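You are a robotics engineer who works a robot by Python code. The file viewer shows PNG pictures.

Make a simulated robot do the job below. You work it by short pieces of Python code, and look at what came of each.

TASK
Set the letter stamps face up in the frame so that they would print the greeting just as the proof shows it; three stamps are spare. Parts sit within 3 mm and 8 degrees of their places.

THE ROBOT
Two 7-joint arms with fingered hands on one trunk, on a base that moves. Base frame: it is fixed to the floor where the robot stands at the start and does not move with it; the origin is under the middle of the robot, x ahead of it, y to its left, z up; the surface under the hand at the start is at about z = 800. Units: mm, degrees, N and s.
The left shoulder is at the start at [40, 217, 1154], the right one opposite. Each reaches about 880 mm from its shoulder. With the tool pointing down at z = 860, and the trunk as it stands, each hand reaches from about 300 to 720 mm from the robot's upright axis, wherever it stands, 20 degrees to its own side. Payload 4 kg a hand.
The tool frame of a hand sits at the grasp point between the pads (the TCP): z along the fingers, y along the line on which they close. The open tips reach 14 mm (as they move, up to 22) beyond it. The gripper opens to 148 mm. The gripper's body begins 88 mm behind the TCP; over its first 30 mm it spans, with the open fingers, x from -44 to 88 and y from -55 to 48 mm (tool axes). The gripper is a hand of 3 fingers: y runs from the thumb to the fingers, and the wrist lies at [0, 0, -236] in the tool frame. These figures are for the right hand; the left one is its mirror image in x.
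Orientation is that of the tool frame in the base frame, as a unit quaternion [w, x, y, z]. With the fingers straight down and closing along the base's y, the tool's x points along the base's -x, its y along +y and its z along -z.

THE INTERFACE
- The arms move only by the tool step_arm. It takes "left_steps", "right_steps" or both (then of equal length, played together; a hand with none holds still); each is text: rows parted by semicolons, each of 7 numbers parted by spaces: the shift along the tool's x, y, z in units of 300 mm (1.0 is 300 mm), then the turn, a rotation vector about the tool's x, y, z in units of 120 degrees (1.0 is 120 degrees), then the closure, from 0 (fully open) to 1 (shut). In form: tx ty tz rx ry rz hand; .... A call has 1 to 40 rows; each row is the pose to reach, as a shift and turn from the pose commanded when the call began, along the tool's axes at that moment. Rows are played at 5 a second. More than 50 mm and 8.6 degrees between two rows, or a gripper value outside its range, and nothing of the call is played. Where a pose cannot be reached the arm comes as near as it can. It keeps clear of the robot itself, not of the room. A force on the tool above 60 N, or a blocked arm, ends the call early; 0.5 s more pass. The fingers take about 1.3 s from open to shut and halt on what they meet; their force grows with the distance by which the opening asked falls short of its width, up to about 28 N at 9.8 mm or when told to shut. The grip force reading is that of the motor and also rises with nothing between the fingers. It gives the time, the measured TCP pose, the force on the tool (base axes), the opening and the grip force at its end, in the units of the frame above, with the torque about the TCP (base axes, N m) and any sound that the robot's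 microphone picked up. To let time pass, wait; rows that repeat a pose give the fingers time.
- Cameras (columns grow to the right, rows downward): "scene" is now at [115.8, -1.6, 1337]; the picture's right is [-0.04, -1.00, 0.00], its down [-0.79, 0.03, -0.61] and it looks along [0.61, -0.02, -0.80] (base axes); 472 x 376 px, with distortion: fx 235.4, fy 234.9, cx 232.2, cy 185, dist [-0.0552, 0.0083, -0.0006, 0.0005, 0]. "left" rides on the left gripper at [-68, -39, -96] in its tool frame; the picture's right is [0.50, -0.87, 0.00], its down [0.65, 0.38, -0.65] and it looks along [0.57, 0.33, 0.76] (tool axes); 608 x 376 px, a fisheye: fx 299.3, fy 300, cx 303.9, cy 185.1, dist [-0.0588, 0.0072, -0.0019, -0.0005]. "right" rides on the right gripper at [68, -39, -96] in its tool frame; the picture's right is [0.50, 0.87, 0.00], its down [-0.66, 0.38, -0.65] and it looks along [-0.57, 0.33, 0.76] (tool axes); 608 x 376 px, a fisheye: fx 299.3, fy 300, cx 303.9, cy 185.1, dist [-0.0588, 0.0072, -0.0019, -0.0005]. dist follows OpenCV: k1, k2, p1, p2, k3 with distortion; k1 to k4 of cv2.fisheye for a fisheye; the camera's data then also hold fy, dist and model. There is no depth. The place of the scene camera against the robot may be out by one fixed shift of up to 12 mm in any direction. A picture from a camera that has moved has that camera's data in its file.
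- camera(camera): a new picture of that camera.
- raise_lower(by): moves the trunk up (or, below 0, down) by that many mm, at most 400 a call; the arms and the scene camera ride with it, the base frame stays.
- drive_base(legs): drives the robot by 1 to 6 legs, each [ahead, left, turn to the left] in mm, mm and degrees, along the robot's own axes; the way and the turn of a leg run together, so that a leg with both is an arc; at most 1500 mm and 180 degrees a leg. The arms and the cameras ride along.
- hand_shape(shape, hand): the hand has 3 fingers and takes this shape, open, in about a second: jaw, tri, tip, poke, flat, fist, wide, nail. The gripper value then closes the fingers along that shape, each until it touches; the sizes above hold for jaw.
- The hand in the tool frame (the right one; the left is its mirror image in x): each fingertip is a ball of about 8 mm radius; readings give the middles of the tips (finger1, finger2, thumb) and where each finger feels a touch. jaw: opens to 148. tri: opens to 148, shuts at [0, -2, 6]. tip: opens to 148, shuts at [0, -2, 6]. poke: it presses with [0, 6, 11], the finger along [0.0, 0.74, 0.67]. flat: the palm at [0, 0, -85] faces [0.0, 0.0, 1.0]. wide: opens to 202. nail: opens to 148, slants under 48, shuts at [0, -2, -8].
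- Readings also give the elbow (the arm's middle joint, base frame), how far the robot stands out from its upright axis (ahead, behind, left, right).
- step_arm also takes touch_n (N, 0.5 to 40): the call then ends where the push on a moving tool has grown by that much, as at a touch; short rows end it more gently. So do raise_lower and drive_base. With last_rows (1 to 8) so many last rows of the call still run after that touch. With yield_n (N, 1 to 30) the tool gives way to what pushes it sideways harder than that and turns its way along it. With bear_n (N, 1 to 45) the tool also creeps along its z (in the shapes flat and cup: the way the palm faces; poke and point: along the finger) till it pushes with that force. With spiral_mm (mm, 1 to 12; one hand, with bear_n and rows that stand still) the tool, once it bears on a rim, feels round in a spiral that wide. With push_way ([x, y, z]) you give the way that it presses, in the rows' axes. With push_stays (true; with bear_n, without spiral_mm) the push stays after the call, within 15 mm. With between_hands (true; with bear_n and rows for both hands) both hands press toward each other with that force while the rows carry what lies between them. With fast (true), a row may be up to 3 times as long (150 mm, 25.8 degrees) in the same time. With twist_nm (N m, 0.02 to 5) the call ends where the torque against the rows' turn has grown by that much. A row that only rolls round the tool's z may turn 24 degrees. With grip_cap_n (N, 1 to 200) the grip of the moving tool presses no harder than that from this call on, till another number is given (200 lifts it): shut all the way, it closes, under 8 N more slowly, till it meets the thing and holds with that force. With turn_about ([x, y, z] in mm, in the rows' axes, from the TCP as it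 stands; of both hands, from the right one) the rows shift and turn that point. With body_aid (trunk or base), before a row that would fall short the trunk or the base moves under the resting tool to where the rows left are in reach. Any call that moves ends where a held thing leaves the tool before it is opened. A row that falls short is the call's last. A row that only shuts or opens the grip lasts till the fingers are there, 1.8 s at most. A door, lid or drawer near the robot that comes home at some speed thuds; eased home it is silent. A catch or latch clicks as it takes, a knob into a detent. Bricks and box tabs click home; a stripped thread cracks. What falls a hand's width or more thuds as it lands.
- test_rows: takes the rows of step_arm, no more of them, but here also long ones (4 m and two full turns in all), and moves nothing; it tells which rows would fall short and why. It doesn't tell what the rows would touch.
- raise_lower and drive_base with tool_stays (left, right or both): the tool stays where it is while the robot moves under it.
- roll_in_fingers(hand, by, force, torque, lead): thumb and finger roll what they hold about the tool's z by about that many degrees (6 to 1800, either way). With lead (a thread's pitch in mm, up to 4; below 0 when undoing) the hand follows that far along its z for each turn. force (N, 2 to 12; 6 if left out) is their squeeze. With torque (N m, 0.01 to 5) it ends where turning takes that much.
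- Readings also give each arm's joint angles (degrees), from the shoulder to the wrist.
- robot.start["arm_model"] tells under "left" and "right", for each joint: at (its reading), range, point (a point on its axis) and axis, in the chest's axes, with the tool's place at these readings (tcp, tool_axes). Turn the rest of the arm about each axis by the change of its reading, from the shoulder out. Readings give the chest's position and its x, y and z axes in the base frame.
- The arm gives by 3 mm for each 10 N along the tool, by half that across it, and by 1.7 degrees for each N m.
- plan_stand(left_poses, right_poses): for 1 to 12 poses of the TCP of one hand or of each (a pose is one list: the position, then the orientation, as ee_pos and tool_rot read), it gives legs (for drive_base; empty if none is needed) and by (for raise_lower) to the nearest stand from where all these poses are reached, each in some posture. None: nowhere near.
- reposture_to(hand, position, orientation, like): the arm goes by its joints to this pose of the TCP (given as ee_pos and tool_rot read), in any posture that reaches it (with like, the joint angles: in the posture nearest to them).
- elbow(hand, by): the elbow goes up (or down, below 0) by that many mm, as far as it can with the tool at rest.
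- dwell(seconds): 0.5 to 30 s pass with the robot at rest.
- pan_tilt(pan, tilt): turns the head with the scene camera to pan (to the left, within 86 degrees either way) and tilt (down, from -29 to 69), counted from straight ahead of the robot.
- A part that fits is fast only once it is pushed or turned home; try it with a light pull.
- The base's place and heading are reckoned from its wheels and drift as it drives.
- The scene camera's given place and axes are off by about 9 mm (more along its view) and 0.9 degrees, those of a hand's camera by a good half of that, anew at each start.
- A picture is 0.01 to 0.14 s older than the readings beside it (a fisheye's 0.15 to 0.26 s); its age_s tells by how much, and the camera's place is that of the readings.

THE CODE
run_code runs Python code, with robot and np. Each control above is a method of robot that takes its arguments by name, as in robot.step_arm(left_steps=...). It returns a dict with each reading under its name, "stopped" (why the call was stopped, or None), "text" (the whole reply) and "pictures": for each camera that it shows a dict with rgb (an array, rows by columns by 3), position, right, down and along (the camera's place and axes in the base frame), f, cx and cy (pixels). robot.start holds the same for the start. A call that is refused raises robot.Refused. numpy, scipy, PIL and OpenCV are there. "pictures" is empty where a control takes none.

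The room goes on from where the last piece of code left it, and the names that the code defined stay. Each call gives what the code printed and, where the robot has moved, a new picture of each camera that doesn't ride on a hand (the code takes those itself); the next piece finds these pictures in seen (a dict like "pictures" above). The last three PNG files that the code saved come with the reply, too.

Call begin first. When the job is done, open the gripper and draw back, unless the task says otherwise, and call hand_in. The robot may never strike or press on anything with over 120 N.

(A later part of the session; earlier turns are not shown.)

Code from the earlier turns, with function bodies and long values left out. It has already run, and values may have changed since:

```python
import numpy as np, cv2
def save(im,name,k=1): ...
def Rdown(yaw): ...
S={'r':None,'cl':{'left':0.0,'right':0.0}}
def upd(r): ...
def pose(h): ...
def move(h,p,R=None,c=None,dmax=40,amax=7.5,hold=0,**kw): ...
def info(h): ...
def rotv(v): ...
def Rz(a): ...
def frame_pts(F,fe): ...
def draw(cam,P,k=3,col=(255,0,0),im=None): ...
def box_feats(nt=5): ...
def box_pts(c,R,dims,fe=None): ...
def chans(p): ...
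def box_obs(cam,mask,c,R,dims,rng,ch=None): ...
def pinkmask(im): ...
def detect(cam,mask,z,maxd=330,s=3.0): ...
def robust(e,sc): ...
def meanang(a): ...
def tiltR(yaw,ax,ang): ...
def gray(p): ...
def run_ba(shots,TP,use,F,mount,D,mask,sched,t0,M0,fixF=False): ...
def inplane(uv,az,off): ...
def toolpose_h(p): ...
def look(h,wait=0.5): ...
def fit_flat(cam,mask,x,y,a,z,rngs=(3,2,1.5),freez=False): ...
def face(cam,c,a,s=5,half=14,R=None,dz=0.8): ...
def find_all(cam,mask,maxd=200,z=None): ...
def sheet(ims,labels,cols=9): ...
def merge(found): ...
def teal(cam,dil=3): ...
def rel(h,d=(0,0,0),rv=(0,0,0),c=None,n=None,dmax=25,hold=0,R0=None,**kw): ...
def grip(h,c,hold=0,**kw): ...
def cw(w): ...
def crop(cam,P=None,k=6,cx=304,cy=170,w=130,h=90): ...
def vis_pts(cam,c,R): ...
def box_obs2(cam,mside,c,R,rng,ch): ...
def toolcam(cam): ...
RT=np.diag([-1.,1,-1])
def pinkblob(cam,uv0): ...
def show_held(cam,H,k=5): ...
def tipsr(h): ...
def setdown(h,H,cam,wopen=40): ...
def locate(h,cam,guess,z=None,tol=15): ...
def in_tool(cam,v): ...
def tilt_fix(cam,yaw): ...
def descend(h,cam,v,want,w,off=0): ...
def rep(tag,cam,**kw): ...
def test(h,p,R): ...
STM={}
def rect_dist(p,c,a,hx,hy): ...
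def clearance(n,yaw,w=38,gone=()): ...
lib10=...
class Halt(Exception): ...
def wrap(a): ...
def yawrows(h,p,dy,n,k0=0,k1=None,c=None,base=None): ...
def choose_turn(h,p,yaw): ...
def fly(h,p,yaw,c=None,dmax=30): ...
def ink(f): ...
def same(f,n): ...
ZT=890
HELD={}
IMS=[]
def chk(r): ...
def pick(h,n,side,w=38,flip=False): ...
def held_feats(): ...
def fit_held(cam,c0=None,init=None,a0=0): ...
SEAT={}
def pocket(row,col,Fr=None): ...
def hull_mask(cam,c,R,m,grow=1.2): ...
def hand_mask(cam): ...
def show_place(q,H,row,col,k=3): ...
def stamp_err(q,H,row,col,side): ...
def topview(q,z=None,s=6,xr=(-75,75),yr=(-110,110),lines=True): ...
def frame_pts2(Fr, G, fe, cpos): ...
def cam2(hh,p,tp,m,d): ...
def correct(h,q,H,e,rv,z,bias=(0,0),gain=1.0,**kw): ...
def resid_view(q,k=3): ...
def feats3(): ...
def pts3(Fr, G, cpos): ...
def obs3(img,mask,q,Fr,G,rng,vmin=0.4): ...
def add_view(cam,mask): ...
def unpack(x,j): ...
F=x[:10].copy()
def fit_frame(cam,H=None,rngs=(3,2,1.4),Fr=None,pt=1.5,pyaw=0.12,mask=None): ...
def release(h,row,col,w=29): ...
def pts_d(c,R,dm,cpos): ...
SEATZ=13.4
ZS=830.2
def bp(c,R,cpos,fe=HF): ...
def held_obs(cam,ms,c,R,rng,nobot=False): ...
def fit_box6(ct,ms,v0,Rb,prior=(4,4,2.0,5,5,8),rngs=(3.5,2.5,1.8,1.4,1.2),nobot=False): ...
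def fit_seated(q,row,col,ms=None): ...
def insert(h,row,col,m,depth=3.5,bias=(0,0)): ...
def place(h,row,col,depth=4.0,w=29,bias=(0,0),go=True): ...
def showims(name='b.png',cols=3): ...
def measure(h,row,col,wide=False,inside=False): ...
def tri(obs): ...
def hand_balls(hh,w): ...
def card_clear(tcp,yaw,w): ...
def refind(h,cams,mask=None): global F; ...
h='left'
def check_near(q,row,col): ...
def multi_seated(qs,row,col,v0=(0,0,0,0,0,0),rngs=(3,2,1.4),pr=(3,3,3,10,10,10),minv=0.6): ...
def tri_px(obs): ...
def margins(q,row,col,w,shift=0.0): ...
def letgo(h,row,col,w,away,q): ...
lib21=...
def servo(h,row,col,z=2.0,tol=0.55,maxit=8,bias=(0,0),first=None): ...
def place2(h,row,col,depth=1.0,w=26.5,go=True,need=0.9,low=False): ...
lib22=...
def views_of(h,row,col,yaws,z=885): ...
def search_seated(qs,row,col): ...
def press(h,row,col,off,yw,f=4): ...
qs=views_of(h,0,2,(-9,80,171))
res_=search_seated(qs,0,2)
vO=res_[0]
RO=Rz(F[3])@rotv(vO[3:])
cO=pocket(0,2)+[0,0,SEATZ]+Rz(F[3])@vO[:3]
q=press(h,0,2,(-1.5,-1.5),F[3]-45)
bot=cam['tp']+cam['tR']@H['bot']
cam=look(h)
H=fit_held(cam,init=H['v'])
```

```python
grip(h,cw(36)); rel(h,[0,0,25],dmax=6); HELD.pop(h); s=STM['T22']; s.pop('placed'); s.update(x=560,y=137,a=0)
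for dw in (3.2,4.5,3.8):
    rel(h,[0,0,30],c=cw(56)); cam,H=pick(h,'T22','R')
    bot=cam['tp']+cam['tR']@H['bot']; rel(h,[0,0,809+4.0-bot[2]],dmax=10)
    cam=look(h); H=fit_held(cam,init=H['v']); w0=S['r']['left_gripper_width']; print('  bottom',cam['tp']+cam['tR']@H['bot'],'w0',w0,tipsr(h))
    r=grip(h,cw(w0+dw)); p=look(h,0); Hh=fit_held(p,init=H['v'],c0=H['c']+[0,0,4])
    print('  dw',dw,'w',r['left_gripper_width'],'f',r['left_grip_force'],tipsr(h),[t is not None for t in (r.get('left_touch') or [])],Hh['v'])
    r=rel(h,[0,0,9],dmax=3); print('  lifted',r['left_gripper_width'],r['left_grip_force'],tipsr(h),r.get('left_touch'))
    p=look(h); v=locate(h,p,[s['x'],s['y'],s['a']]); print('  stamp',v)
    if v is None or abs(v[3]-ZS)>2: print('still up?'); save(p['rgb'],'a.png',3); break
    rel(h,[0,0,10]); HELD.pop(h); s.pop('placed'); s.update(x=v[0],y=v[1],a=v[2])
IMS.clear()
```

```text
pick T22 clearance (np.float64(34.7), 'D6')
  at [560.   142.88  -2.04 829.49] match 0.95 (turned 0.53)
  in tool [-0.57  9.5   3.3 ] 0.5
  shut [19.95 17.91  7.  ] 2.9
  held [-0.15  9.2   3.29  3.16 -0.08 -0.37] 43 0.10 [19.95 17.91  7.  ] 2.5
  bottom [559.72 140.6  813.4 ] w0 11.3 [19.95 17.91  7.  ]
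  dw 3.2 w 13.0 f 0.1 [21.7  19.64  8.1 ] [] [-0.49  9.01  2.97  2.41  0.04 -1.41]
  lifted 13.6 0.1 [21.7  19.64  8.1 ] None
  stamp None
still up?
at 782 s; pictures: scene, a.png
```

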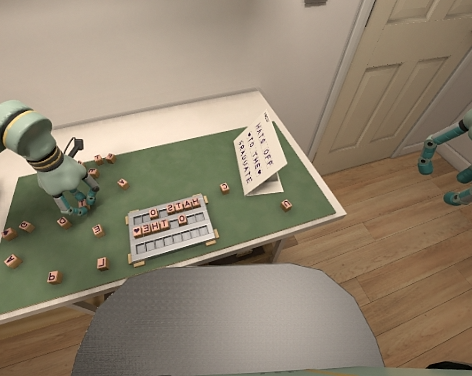

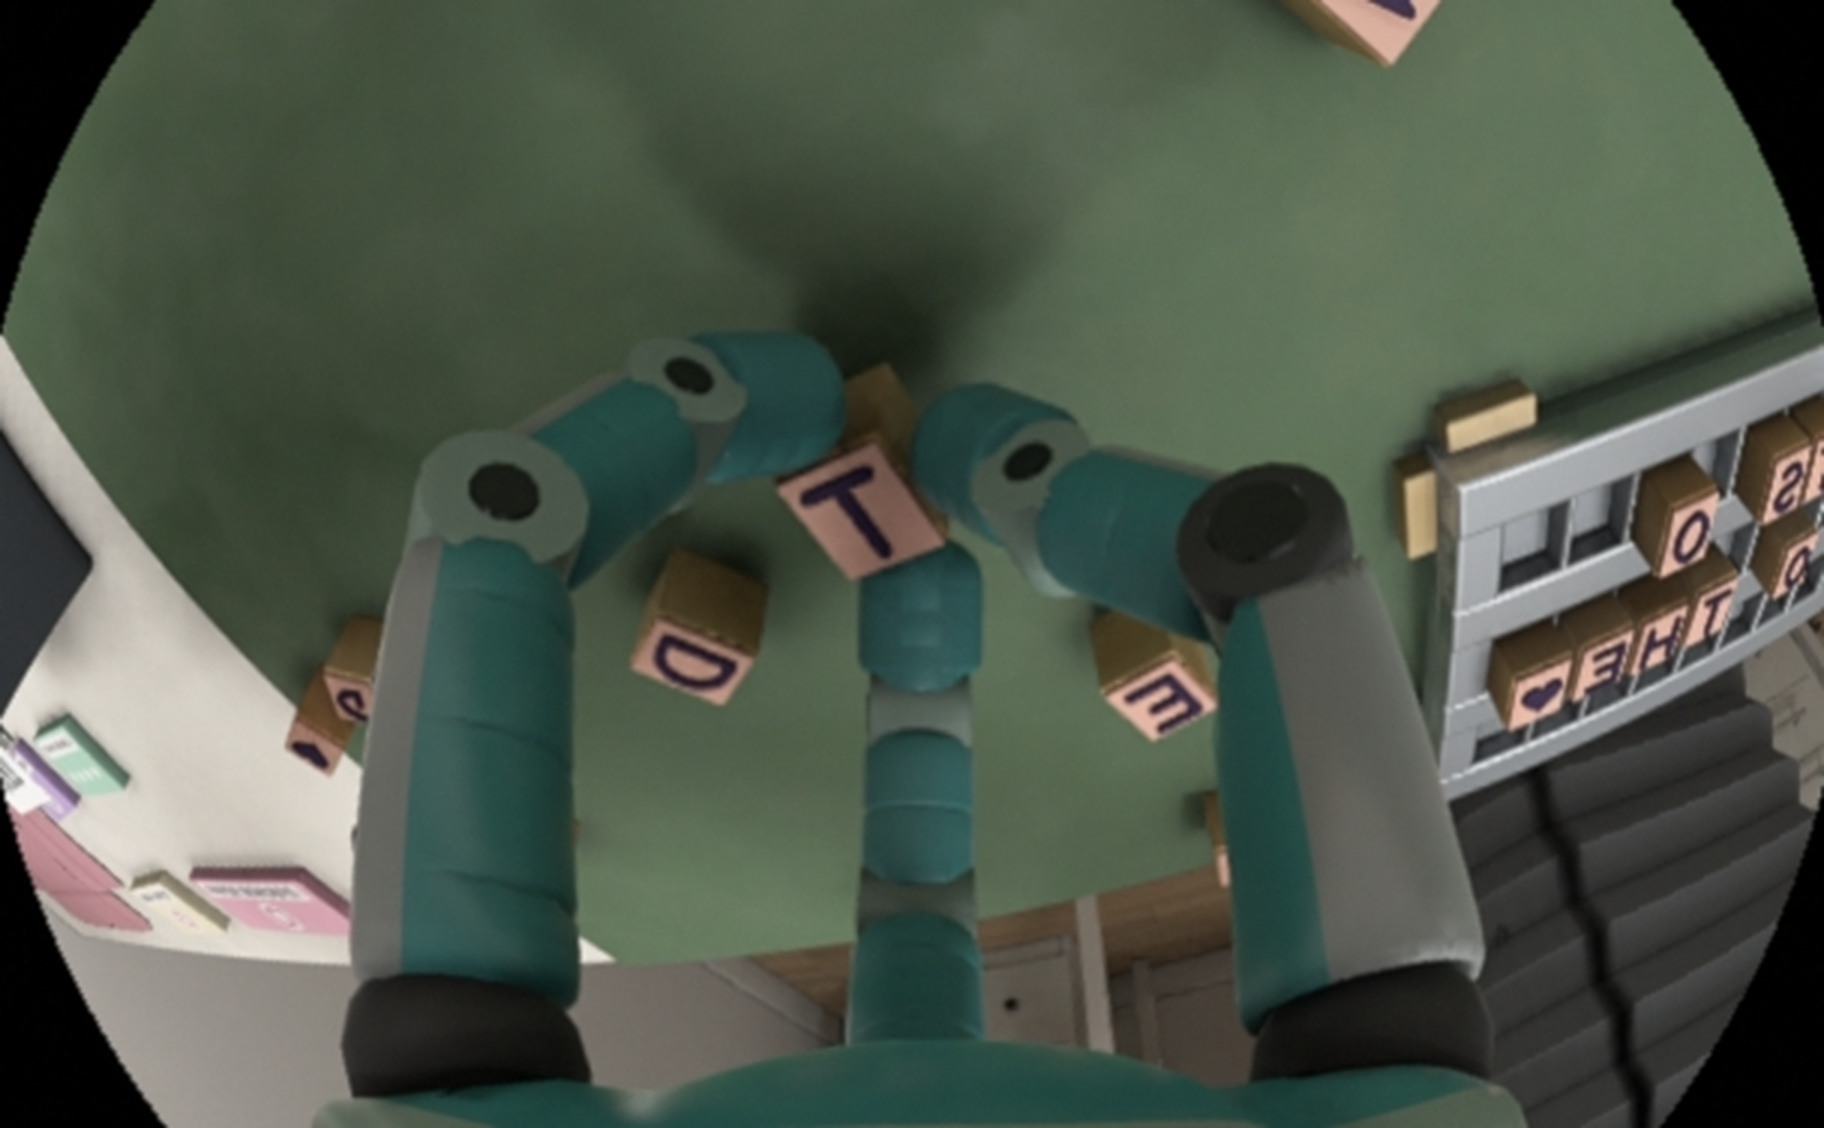

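```python
rel(h,[0,0,-9],dmax=2); grip(h,1.0,hold=2,grip_cap_n=3)
for k,dw in enumerate((4.6,5.5,4.6)):
    if k:
        rel(h,[0,0,30],c=cw(56)); cam,H=pick(h,'T22','R')
        bot=cam['tp']+cam['tR']@H['bot']; rel(h,[0,0,809+4.0-bot[2]],dmax=10)
    cam=look(h); H=fit_held(cam,init=H['v']); w0=S['r']['left_gripper_width']; print('  bottom',cam['tp']+cam['tR']@H['bot'],'w0',w0,tipsr(h))
    r=grip(h,cw(w0+dw)); p=look(h,0); Hh=fit_held(p,init=H['v'],c0=H['c']+[0,0,4])
    print('  dw',dw,'w',r['left_gripper_width'],'f',r['left_grip_force'],tipsr(h),[t is not None for t in (r.get('left_touch') or [])],Hh['v'])
    r=rel(h,[0,0,9],dmax=3); print('  lifted',r['left_gripper_width'],r['left_grip_force'],tipsr(h),r.get('left_touch'))
    p=look(h); v=locate(h,p,[s['x'],s['y'],s['a']]); print('  stamp',v)
    if v is None or abs(v[3]-ZS)>2: print('still up?'); save(p['rgb'],'a.png',3); break
    rel(h,[0,0,10]); HELD.pop(h); s.pop('placed'); s.update(x=v[0],y=v[1],a=v[2])
IMS.clear()
```

```text
bottom [560.   141.87 814.31] w0 12.0 [19.77 19.33  7.  ]
  dw 4.6 w 17.3 f 0.1 [19.77 18.84 14.9 ] [True, True, False] [-0.31  9.8   7.88 -0.22  0.01 -0.06]
  lifted 17.1 0.1 [19.28 18.62 16.  ] [[-10.7, 8.1, 7.1], [10.7, 8.0, 6.5], None]
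  stamp None
still up?
at 788 s; pictures: scene, a.png
```

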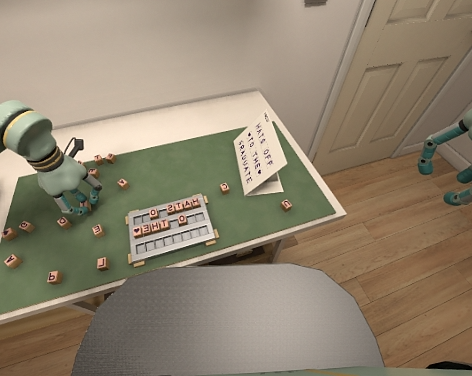

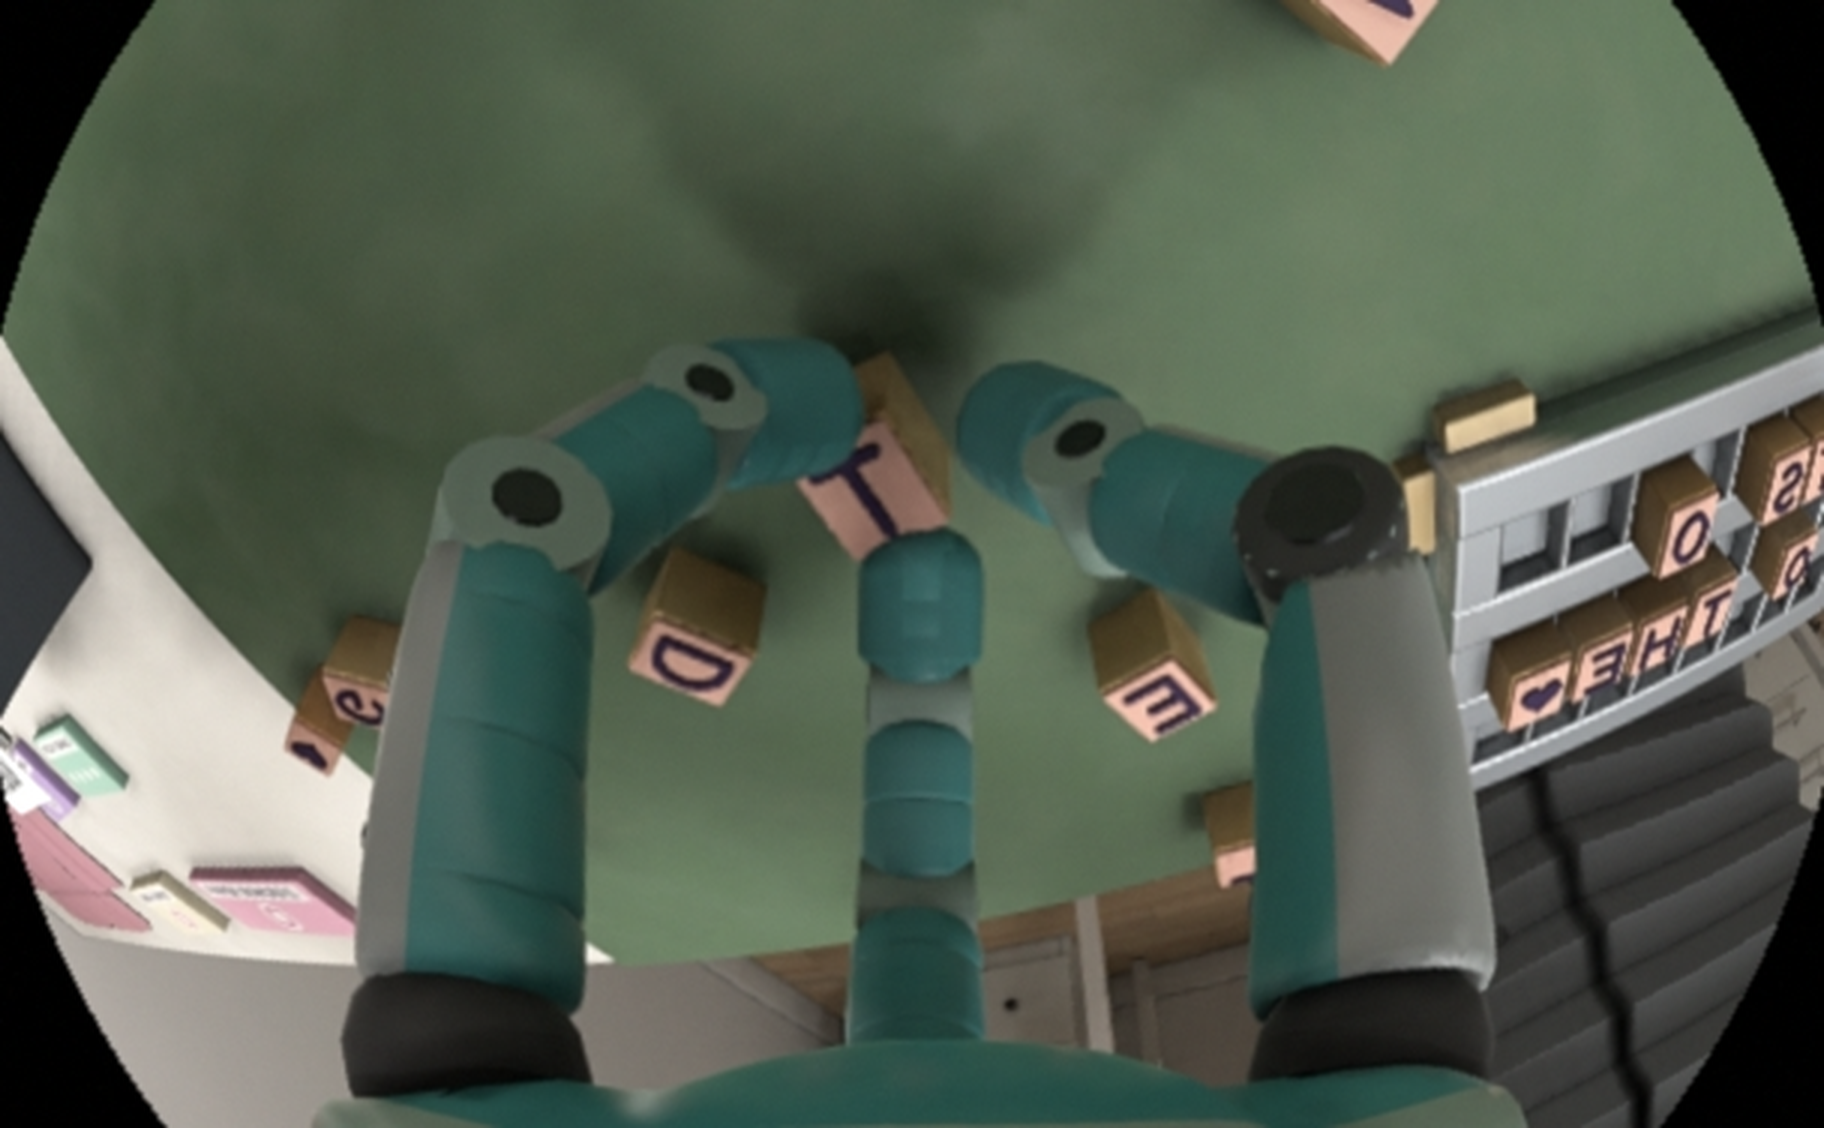

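```python
rel(h,[0,0,-9],dmax=2)
def steps_open(h,w,wend=26.5):
    log=[]
    while w<wend-1:
        w=w+3.2; r=grip(h,cw(w)); log.append((round(w,1),np.round(tipsr(h),1).tolist(),[int(t is not None) for t in (r.get(h+'_touch') or [])]))
    print('  steps',log); return w
steps_open(h,16.6)
r=rel(h,[0,0,9],dmax=3); print('  lifted',r['left_gripper_width'],r['left_grip_force'],tipsr(h),r.get('left_touch'))
rel(h,[0,0,8]); p=look(h); v=locate(h,p,[s['x'],s['y'],s['a']]); print('  stamp',v)
if v is not None:
    HELD.pop(h); s.pop('placed'); s.update(x=v[0],y=v[1],a=v[2])
    rel(h,[0,0,30],c=cw(56)); cam,H=pick(h,'T22','R')
else: save(p['rgb'],'a.png',3)
```

```text
steps [(19.8, [19.0, 17.7, 17.9], [1, 1, 0]), (23.0, [20.7, 19.6, 19.2], [1, 1, 0]), (26.2, [19.2, 19.7, 20.7], [1, 1, 0])]
  lifted 26.3 0.1 [20.09 19.23 20.7 ] [[-10.7, 9.9, 6.2], [10.9, 10.4, 6.3], None]
  stamp None
at 794 s; pictures: scene, a.png
```

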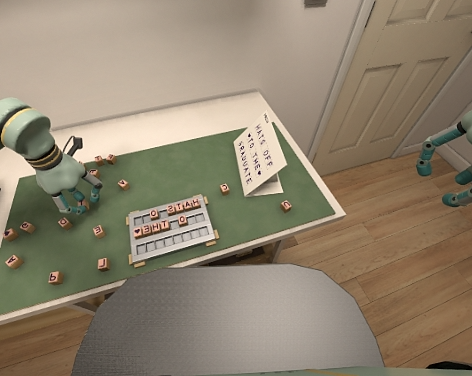

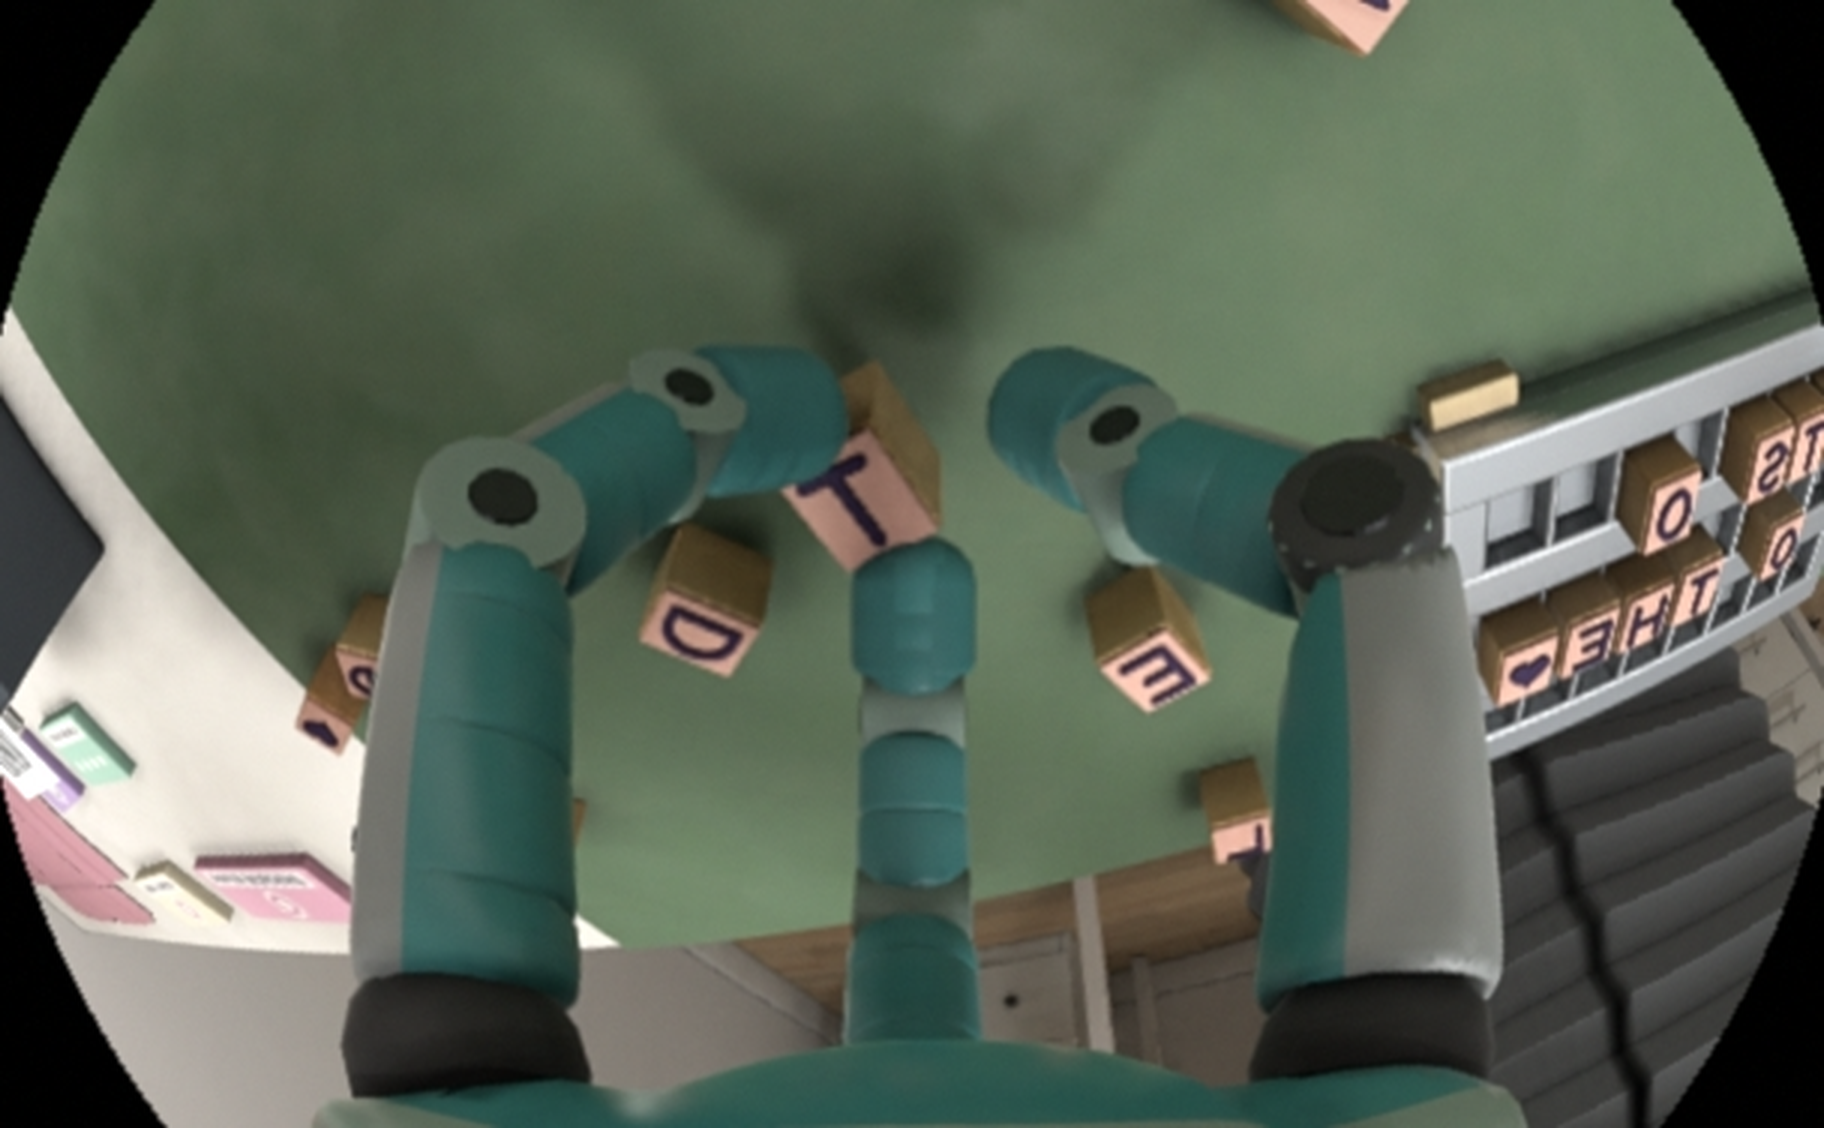

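```python
rel(h,[0,0,-16],dmax=2.5); grip(h,cw(40)); rel(h,[0,0,25],dmax=8)
p=look(h); v=locate(h,p,[s['x'],s['y'],s['a']]); print('  stamp',v)
HELD.pop(h); s.pop('placed'); s.update(x=v[0],y=v[1],a=v[2])
lib23=r'''
def letgo(h,row,col,w,away,q):
    G=HELD[h]; H=G['H']; w0=np.mean([S['r'][h+'_gripper_width'],upd(robot.dwell(seconds=0.5))[h+'_gripper_width']]); wa=w0+4.8
    for k in range(3):
        r=rel(h,Rz(F[3])@[0.4*away*(k==0),0,0],c=cw(wa),R0=q['tR'],n=1,hold=2)
        cam=look(h,0); ct=toolcam(cam); ms=teal(cam,3); Hs=[fit_box6(ct,ms,H['v']+[0,0,dz,0,0,0],RT,prior=(1,1,0.5,2,2,3),rngs=(2.5,1.8,1.4),nobot=True) for dz in (0,3.5,7)]
        sc=[(0 if x is None else x['good']) for x in Hs]
        print('  opened %.1f->%.1f'%(w0,wa),np.round(tipsr(h),1),r[h+'_contact_force'],r.get(h+'_touch'),'fit at 0/3.5/7 down',sc)
        if sc[0]<max(sc[1:])+3 or sc[0]<14: break
        wa+=3.2
    HELD.pop(h); SEAT[(row,col)]=G['n']; STM[G['n']]['placed']=(row,col)
    rel(h,[0,0,4.5],dmax=2.3); r=grip(h,cw(31)); print('  wide',np.round(tipsr(h),1),r[h+'_contact_force'],r.get(h+'_touch'))
    r=rel(h,[0,0,9],dmax=3); rel(h,[0,0,13],c=cw(76),dmax=14)
    cam=look(h); q=fit_frame(cam,None,rngs=(4,2.5,1.8,1.4)); s=fit_seated(q,row,col); print('  seated',s); check_near(q,row,col)
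    IMS.append(cv2.resize(q['rgb'][30:230,180:430],None,fx=2.4,fy=2.4,interpolation=cv2.INTER_CUBIC))
    if s is None or np.abs(s[0][:2]).max()>1.4 or not(-1.7<s[0][2]<0.6) or abs(s[0][3])>4 or s[1]<16: save(show_place(q,None,row,col),'a.png'); raise Halt('seat doubtful')
    rel(h,[0,0,ZT-pose(h)[0][2]],c=cw(56)); return q
'''
open('lib23.py','w').write(lib23); exec(lib23)
lib21=lib21.replace("    if not sides: depth=max(depth,2.2); w=max(w,28)\n",""); exec(lib21)
IMS.clear()
try:
    rel(h,[0,0,30],c=cw(56)); cam,H=pick(h,'T22','R'); q=place2(h,1,1,depth=1.0,w=28,need=0.6)
finally: showims(cols=2)
```

```text
stamp [559.15 144.04  -4.72 829.76]
pick T22 clearance (np.float64(25.6), 'D6')
  at [558.3  145.4   -4.24 829.74] match 1.00 (turned 0.44)
  in tool [-0.14  9.9   2.96] 0.1
  shut [18.54 20.68  6.91] 3.1
  held [ 0.91  9.7   2.96  2.64 -2.29  4.45] 41 0.16 [17.95 21.09  6.91] 3.2
place T22 1 1
   err [-0.6 -0.4 25.4] turn [ 4.1 -0.4  0.3] | held [ 1.4  9.5  3.1  4.1 -0.3  0.4] 13 36 | frame [ 0.8  0.6 -0.1  0.1] (25, 21) 54
   err [ 0.8  0.2 17.7] turn [-0.9  0.5  0.7] | held [ 1.4  9.6  3.1  3.3 -0.5  0.8] 11 30 | frame [-0.   0.3  0.1  0. ] (27, 16) 50
   err [-0.2  0.   2.1] turn [-2.1  3.5  1.5] | held [ 1.4  9.4  3.   1.2 -3.5  1.9] 12 34 | frame [-0.1 -0.5  0.5 -0. ] (28, 17) 52
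   err [0.4 0.1 1.9] turn [ 0.4  1.1 -0.9] | held [ 1.5  9.6  3.   2.2 -3.5  0.7] 12 37 | frame [-0.1 -0.6  0.5  0. ] (26, 19) 50
   err [ 0.  -0.3  1.5] turn [ 0.3  0.8 -0.2] | held [ 1.5  9.5  3.1  2.1 -3.2  1.3] 11 33 | frame [ 0.7 -0.4  1.2  0. ] (28, 19) 52
   err [ 0.1 -0.2 -0.5] turn [ 0.3 -0.2 -2. ] | held [ 1.3  9.7  3.1  2.4 -2.1 -0.4] 1 23 | frame [ 0.2 -1.3  0.5  0. ] (27, 18) 51
   force [0.18, -0.26, 0.5] moved in hand [-0.2  0.2  0.   0.2  1.1 -1.7]
   margins {1: (np.float64(-0.3), np.float64(2.6))}
   err [-0.1 -0.3 -0.5] turn [ 0.6 -0.3 -1.4] | held [ 1.4  9.7  3.2  2.6 -2.   0.1] 1 24 | frame [ 0.3 -1.3  0.6  0. ] (27, 18) 51
   margins {1: (np.float64(-0.3), np.float64(2.6))}
   err [-0.2 -0.5 -1.7] turn [ 1.8  0.5 -0.9] | held [ 1.3  9.7  3.3  3.7 -2.9  0.6] 1 24 | frame [-0.4 -0.4  0.9 -0. ] (27, 18) 50
   margins {1: (np.float64(-0.2), np.float64(1.6))}
   err [-0.2 -0.3 -1.8] turn [ 1.8  0.8 -0.8] | held [ 1.3  9.7  3.4  3.7 -3.2  0.7] 1 23 | frame [-0.4 -0.4  0.9 -0. ] (27, 18) 49
   margins {1: (np.float64(-0.1), np.float64(1.6))}
   err [-0.2 -0.  -1.2] turn [ 2.   0.4 -0.6] | held [ 1.4  9.8  3.5  4.  -3.   0.9] 1 23 | frame [ 0.5  0.4  1.3 -0. ] (27, 17) 53
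   margins {1: (np.float64(0.0), np.float64(2.2))}
   not right; lifting
   err [0.  0.3 2.3] turn [ 1.  -0.3 -1. ] | held [ 1.2  9.6  3.1  3.  -2.1  0.6] 13 37 | frame [ 1.4 -0.6  0.8 -0. ] (27, 19) 51
   err [0.1 0.6 0. ] turn [ 0.8 -0.3 -1.2] | held [ 1.3  9.6  3.1  2.9 -2.1  0.4] 1 23 | frame [ 0.4 -0.5  0.6 -0. ] (26, 17) 51
   force [-0.27, -0.25, 0.74] moved in hand [ 0.1 -0.   0.  -0.1 -0.1 -0.2]
   margins {1: (np.float64(-0.1), np.float64(3.0))}
   err [-0.1 -0.1 -0.8] turn [ 0.  -0.  -1.6] | held [ 1.6  9.7  3.1  2.1 -2.2 -0. ] 1 22 | frame [0.1 0.1 0.3 0. ] (28, 17) 51
   margins {1: (np.float64(-0.5), np.float64(2.3))}
   err [-0.2 -0.1 -0.8] turn [ 0.   0.2 -1.5] | held [ 1.6  9.7  3.2  2.  -2.4  0. ] 1 23 | frame [-0.1  0.1  0.3  0. ] (27, 18) 49
   margins {1: (np.float64(-0.4), np.float64(2.3))}
   err [-0.2 -0.  -0.9] turn [-0.2  0.1 -1.3] | held [ 1.6  9.7  3.2  1.8 -2.3  0.2] 1 23 | frame [-0.   0.1  0.2  0. ] (27, 18) 49
   margins {1: (np.float64(-0.4), np.float64(2.3))}
   err [-0.3  0.  -0.9] turn [-0.2  0.1 -1.3] | held [ 1.7  9.7  3.3  1.8 -2.3  0.3] 1 23 | frame [-0.   0.   0.3  0. ] (27, 17) 50
   margins {1: (np.float64(-0.4), np.float64(2.3))}
   not right; lifting
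   err [-0.1  0.3  1.9] turn [ 1.4  1.1 -0.6] | held [ 1.4  9.9  3.1  3.3 -3.5  1. ] 13 35 | frame [ 0.1 -0.6  0.7 -0. ] (28, 19) 53
   err [-0.4  0.1 -0.7] turn [ 0.5 -0.1 -1. ] | held [ 1.5  9.9  3.1  2.6 -2.3  0.6] 1 24 | frame [ 0.1  0.4  1.6 -0.1] (28, 18) 51
   force [0.82, -0.32, 1.62] moved in hand [ 0.1 -0.1 -0.  -0.7  1.2 -0.3]
   margins {1: (np.float64(-0.2), np.float64(2.3))}
   err [-0.6  0.3 -1. ] turn [ 0.2 -0.3 -1.1] | held [ 1.7  9.9  3.1  2.3 -2.   0.5] 1 22 | frame [ 0.   0.4  1.6 -0. ] (28, 18) 52
   margins {1: (np.float64(-0.4), np.float64(2.0))}
   err [-0.5  0.3 -1.2] turn [ 0.2 -0.5 -0.9] | held [ 1.6  9.8  3.1  2.4 -1.8  0.7] 1 24 | frame [ 0.1  0.4  1.5 -0. ] (28, 19) 52
   margins {1: (np.float64(-0.5), np.float64(1.9))}
   err [-0.6  0.3 -1.2] turn [ 0.5 -0.7 -1. ] | held [ 1.6  9.8  3.1  2.6 -1.6  0.7] 1 24 | frame [ 0.1  0.5  1.5 -0. ] (30, 19) 54
   margins {1: (np.float64(-0.5), np.float64(1.8))}
   err [-0.7  0.4 -1.3] turn [ 0.3 -0.7 -0.7] | held [ 1.7  9.9  3.2  2.5 -1.6  1. ] 1 24 | frame [ 0.1  0.5  1.5 -0. ] (27, 19) 54
   margins {1: (np.float64(-0.5), np.float64(1.8))}
   not right; lifting
   err [ 0.8 -0.6  2.1] turn [ 1.2  0.  -0.6] | held [ 1.3  9.8  3.1  3.1 -2.4  1. ] 13 34 | frame [ 0.8 -0.7  0.3 -0. ] (27, 18) 49
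   err [-0.3 -0.   1.7] turn [ 1.2 -0.3 -1.1] | held [ 1.4  9.9  3.1  3.2 -2.2  0.5] 11 33 | frame [ 0.8 -0.6  0.4 -0. ] (28, 18) 52
   err [-1.   0.7 -0.4] turn [ 0.3 -0.5 -1. ] | held [ 1.4  9.8  3.2  2.3 -1.8  0.6] 1 24 | frame [ 0.2 -0.4  1.2  0. ] (29, 18) 53
   force [0.34, -0.68, 0.58] moved in hand [ 0.  -0.1  0.1 -0.9  0.4  0.1]
   margins {1: (np.float64(0.7), np.float64(2.8))}
   err [-0.  -0.6 -1.2] turn [ 1.2 -0.  -1. ] | held [ 1.4  9.8  3.3  3.2 -2.4  0.6] 1 24 | frame [ 0.1 -0.4 -0.1  0. ] (28, 18) 50
   margins {1: (np.float64(-0.6), np.float64(2.0))}
   err [ 0.1 -0.5 -1.1] turn [ 1.1 -0.3 -1.3] | held [ 1.5  9.8  3.3  3.1 -2.1  0.4] 1 24 | frame [ 0.2 -0.4  0.   0. ] (28, 18) 51
   margins {1: (np.float64(-0.7), np.float64(2.2))}
   err [-0.3 -0.3 -1.3] turn [ 1.5  0.6 -0.7] | held [ 1.5  9.9  3.4  3.4 -3.   0.8] 1 23 | frame [ 0.5 -0.7  0.2  0. ] (28, 19) 52
   margins {1: (np.float64(-0.1), np.float64(2.0))}
   err [-0.4 -0.2 -1.4] turn [ 1.6  0.7 -0.7] | held [ 1.5  9.9  3.5  3.5 -3.1  0.7] 1 23 | frame [ 0.4 -0.7  0.2  0. ] (27, 19) 49
   margins {1: (np.float64(0.1), np.float64(2.0))}
   not right; lifting
   err [-0.3  0.1  2.8] turn [ 1.6  0.3 -0.6] | held [ 1.3  9.7  3.   3.5 -2.8  1. ] 13 36 | frame [ 0.7  0.7  1.3 -0. ] (27, 19) 50
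   err [-0.4 -0.  -0.8] turn [ 0.9 -0.2 -0.9] | held [ 1.5  9.7  3.1  2.9 -2.1  0.7] 1 23 | frame [-0.2 -0.4  1.   0. ] (27, 18) 50
   force [0.57, -0.42, 1.56] moved in hand [ 0.2  0.   0.  -0.6  0.7 -0.3]
   margins {1: (np.float64(-0.2), np.float64(2.2))}
   err [-0.4  0.1 -0.8] turn [ 0.7 -0.4 -0.7] | held [ 1.5  9.7  3.1  2.7 -1.9  0.9] 1 24 | frame [-0.1 -0.4  1.   0.1] (28, 17) 51
   margins {1: (np.float64(-0.2), np.float64(2.3))}
   err [-0.4 -0.1 -0.8] turn [ 0.8 -0.5 -1. ] | held [ 1.5  9.7  3.2  2.9 -1.8  0.6] 1 23 | frame [-0.  -0.5  1.   0. ] (27, 18) 52
   margins {1: (np.float64(-0.3), np.float64(2.3))}
   err [-0.5  0.  -0.9] turn [ 0.8 -0.6 -0.7] | held [ 1.5  9.8  3.2  2.8 -1.7  0.8] 1 24 | frame [-0.1 -0.4  1.   0. ] (27, 18) 50
   margins {1: (np.float64(-0.2), np.float64(2.3))}
   err [-0.6  0.1 -0.9] turn [ 0.7 -0.6 -0.9] | held [ 1.6  9.8  3.2  2.7 -1.7  0.7] 1 24 | frame [-0.1 -0.4  1.   0. ] (27, 17) 51
   margins {1: (np.float64(-0.2), np.float64(2.3))}
   not right; lifting
   err [-0.1  0.2  1.7] turn [ 1.6 -0.1 -0.8] | held [ 1.2  9.7  3.1  3.6 -2.3  0.7] 12 36 | frame [-0.1 -0.3  0.6 -0. ] (26, 18) 50
Traceback (most recent call last):
  File "code70", line 27, in <module>
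    rel(h,[0,0,30],c=cw(56)); cam,H=pick(h,'T22','R'); q=place2(h,1,1,depth=1.0,w=28,need=0.6)
                                                         ~~~~~~^^^^^^^^^^^^^^^^^^^^^^^^^^^^^^^
Halt: did not go in
at 854 s; pictures: scene, b.png
```

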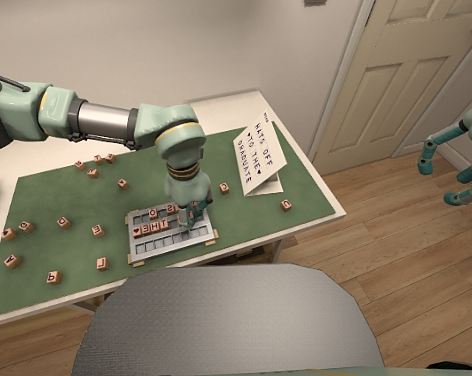

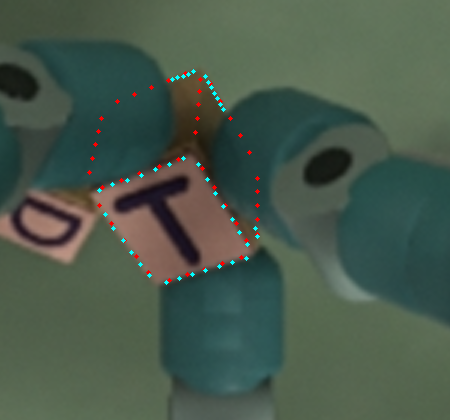

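```python
lib24=r'''
def margins(q,row,col,w,shift=0.0):
    out={}; Rf=Rz(F[3]); H=HELD[q['hand']]['H']; r=19.4+2.4+1.1
    for sx in (1,-1):
        c=Rf.T@(q['tp']+q['tR']@[H['c'][0]+sx*r*0.866,r*0.5,6]-pocket(row,col)); c[0]+=shift*0.66
        s=1 if c[0]>0 else -1; hh=c[2]-14.6
        if (row-s,col) in SEAT: out[s]=(float(round(F[6]-10.95-abs(c[0])-(8.9-0.56*hh),1)),float(round(hh,1)))
    return out
'''
open('lib24.py','w').write(lib24); exec(lib24)
try:
    q=place2(h,1,1,depth=0.9,need=0.3,low=True)
finally: showims(cols=2)
```

```text
place T22 1 1
   err [-0.2  0.5  1.6] turn [ 1.1 -0.2 -0.5] | held [ 1.2  9.7  3.1  3.1 -2.1  1. ] 13 35 | frame [-0.2 -0.2  0.5 -0. ] (24, 19) 49
   err [ 0.  -0.7 -0.4] turn [ 1.1 -0.5 -1. ] | held [ 1.3  9.7  3.1  3.1 -1.9  0.6] 1 23 | frame [0.5 0.3 0.3 0.1] (28, 17) 52
   force [0.51, 0.17, 0.29] moved in hand [ 0.1 -0.1  0.1  0.   0.3 -0.4]
   margins {1: (1.1, 2.8)}
  opened 11.0->15.8 [19.1 19.7 15.6] [0.1, 0.7, 1.3] [[-10.8, 8.6, 8.0], [11.4, 9.4, 8.7], None] fit at 0/3.5/7 down [9, 0, 24]
  wide [23.6 23.2 24.5] [-0.7, -0.4, 0.6] None
  seated (array([-0.1, -0.1, -0.8,  0.6]), 28)
  neighbours [('H5', ([-0.3, 0.2, -0.9, 0.2], 27)), ('A2', ([0.4, 0.6, -0.8, -0.7], 28)), ('T14', ([-0.1, 0.9, -0.6, 0.7], 17)), ('O9', ([-0.7, 0.4, -1.2, 0.1], 27))]
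at 863 s; pictures: scene, b.png
```

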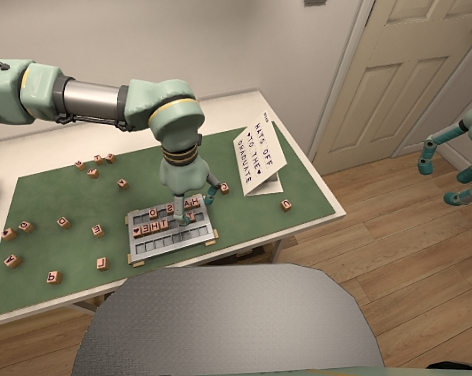

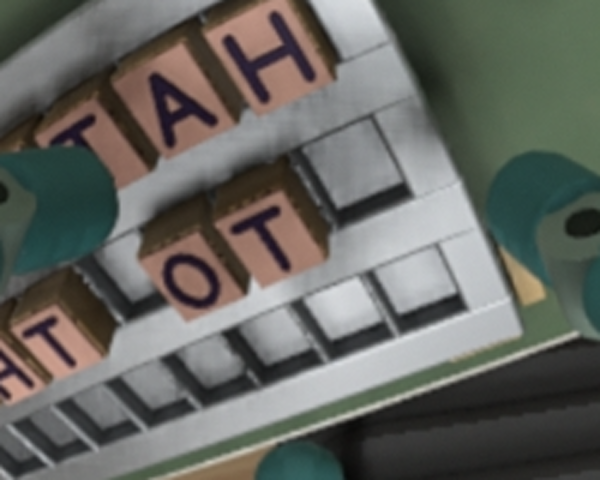

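```python
lib25=r'''
def putdown(h,x,y,a):
    G=HELD[h]; s=STM[G['n']]; yaw=a+(180 if G['side']=='L' else 0); tcp=np.array([x,y,0])-Rdown(yaw)@G['H']['bot']
    fly(h,[tcp[0],tcp[1],ZT],yaw); move(h,[tcp[0],tcp[1],850],yaw,dmax=15); cam=look(h); H=fit_held(cam,init=G['H']['v'])
    rv=np.degrees(np.cross((cam['tR']@H['R'])[:,2],[0,0,1])); bot=cam['tp']+rotv(rv)@cam['tR']@H['bot']
    rel(h,[0,0,809+1.0-bot[2]],rv,dmax=5); grip(h,cw(36)); rel(h,[0,0,26],dmax=7); grip(h,cw(56))
    p=look(h); v=locate(h,p,[x,y,a]); print('  put down at',v)
    if v is None: save(p['rgb'],'a.png',3); raise Halt('not standing')
    HELD.pop(h); s.pop('placed'); s.update(x=v[0],y=v[1],a=v[2]); rel(h,[0,0,ZT-pose(h)[0][2]])
'''
open('lib25.py','w').write(lib25); exec(lib25)
try:
    pick(h,'G10','R'); putdown(h,610,170,250)
    pick(h,'V20','R'); q=place2(h,1,0,depth=0.9,need=0.3)
finally: showims(cols=3)
```

```text
pick G10 clearance (np.float64(8.2), 'V20')
Traceback (most recent call last):
  File "code72", line 14, in <module>
    pick(h,'G10','R'); putdown(h,610,170,250)
    ~~~~^^^^^^^^^^^^^
Halt: not in reach
-127: left hand would fall short: row 7, 8 (row 7: joint 3, 7 at its end (1 is at the shoulder); short by 6.0 mm and 2.0 degrees; another posture of the arm reaches the last pose; with body_aid the robot looks for a place from which the rows are in reach)
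left fingertips at the last pose, as now bent (base frame): [[556.0, 258.0, 884.0], [604.0, 305.0, 884.0], [541.0, 322.0, 884.0]]
at 863 s; pictures: scene
```

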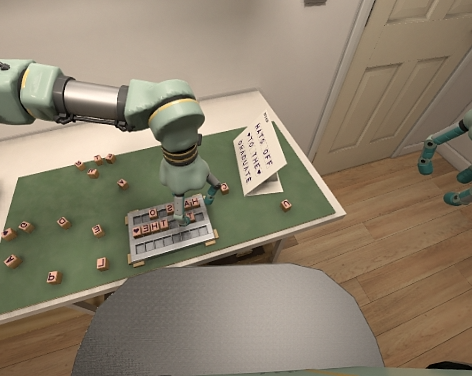

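```python
src=lib10[lib10.index('def choose_turn'):lib10.index('def fly')].replace('<215','<270'); exec(src)
try:
    pick(h,'G10','R'); info(h); putdown(h,610,170,150)
    pick(h,'V20','R'); q=place2(h,1,0,depth=0.9,need=0.3)
finally: showims(cols=3)
```

```text
pick G10 clearance (np.float64(8.2), 'V20')
  at [570.54 289.07 225.6  830.33] match 0.96 (turned 0.70)
  in tool [0.32 9.99 3.11] 0.2
  shut [20.44 18.7   7.01] 2.9
  held [-0.67  9.13  3.61  3.36  0.6   1.09] 41 0.13 [19.82 18.56  7.01] 2.9
left t 882.3 pos [562.4 296.6 890.2] yaw -134.5 tilt [0.17 0.19] w 11.2 gf 2.9 F [0.8, -0.8, 0.4] J [75.3, 82.5, -81.1, 103.5, -125.3, 102.3, 149.3]
  put down at [609.46 166.73 150.2  827.97]
pick V20 clearance (np.float64(61.5), 'A17')
  at [568.32 330.55 105.06 830.43] match 0.99 (turned 0.50)
  in tool [ 0.13 10.25  3.41] -0.3
  shut [18.83 20.8   6.51] 2.8
  held [ 0.76 10.38  3.44  3.99  0.23  0.14] 41 0.09 [18.83 20.8   6.51] 2.9
place V20 1 0
   err [ 2.  -0.6 24.8] turn [ 2.7 -0.  -0.6] | held [ 0.5 10.   3.9  3.  -0.2 -0.7] 12 32 | frame [-0.1  0.3  0.1 -0.1] (24, 18) 44
   err [-0.5  0.4 18. ] turn [ 0.6 -1.2  0.4] | held [ 0.1 10.2  3.9  3.7  0.6 -0. ] 13 33 | frame [0.  0.4 0.8 0. ] (24, 18) 43
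   err [-0.2 -0.   1.9] turn [ 0.4 -1.   0.4] | held [ 0.1 10.2  3.9  3.8  1.  -0.1] 13 31 | frame [ 0.1  0.   0.2 -0. ] (23, 20) 45
   err [-0.5 -0.1 -1.2] turn [ 1.1 -0.9  0.2] | held [ 0.6 10.7  3.9  4.5  0.8 -0.2] 0 20 | frame [-0.   0.2  0.1  0. ] (25, 20) 47
   force [0.55, -0.35, 0.91] moved in hand [ 0.5  0.4  0.   0.7 -0.2 -0.1]
   margins {1: (1.6, 3.5)}
  opened 11.4->16.2 [19.  19.1 14.8] [0.2, 1.3, 1.6] [[-10.7, 9.0, 8.1], [11.3, 9.0, 9.4], None] fit at 0/3.5/7 down [0, 0, 18]
  wide [22.5 22.7 23.6] [0.3, -1.1, 0.3] None
  seated (array([-0.4, -0.1, -0.7,  0.5]), 27)
  neighbours [('H5', ([0.3, 0.0, -0.1, -0.2], 25)), ('A2', ([0.6, 0.5, -0.5, -0.3], 17)), ('T22', ([0.2, -0.0, -0.6, 0.3], 28))]
at 924 s; pictures: scene, b.png
```

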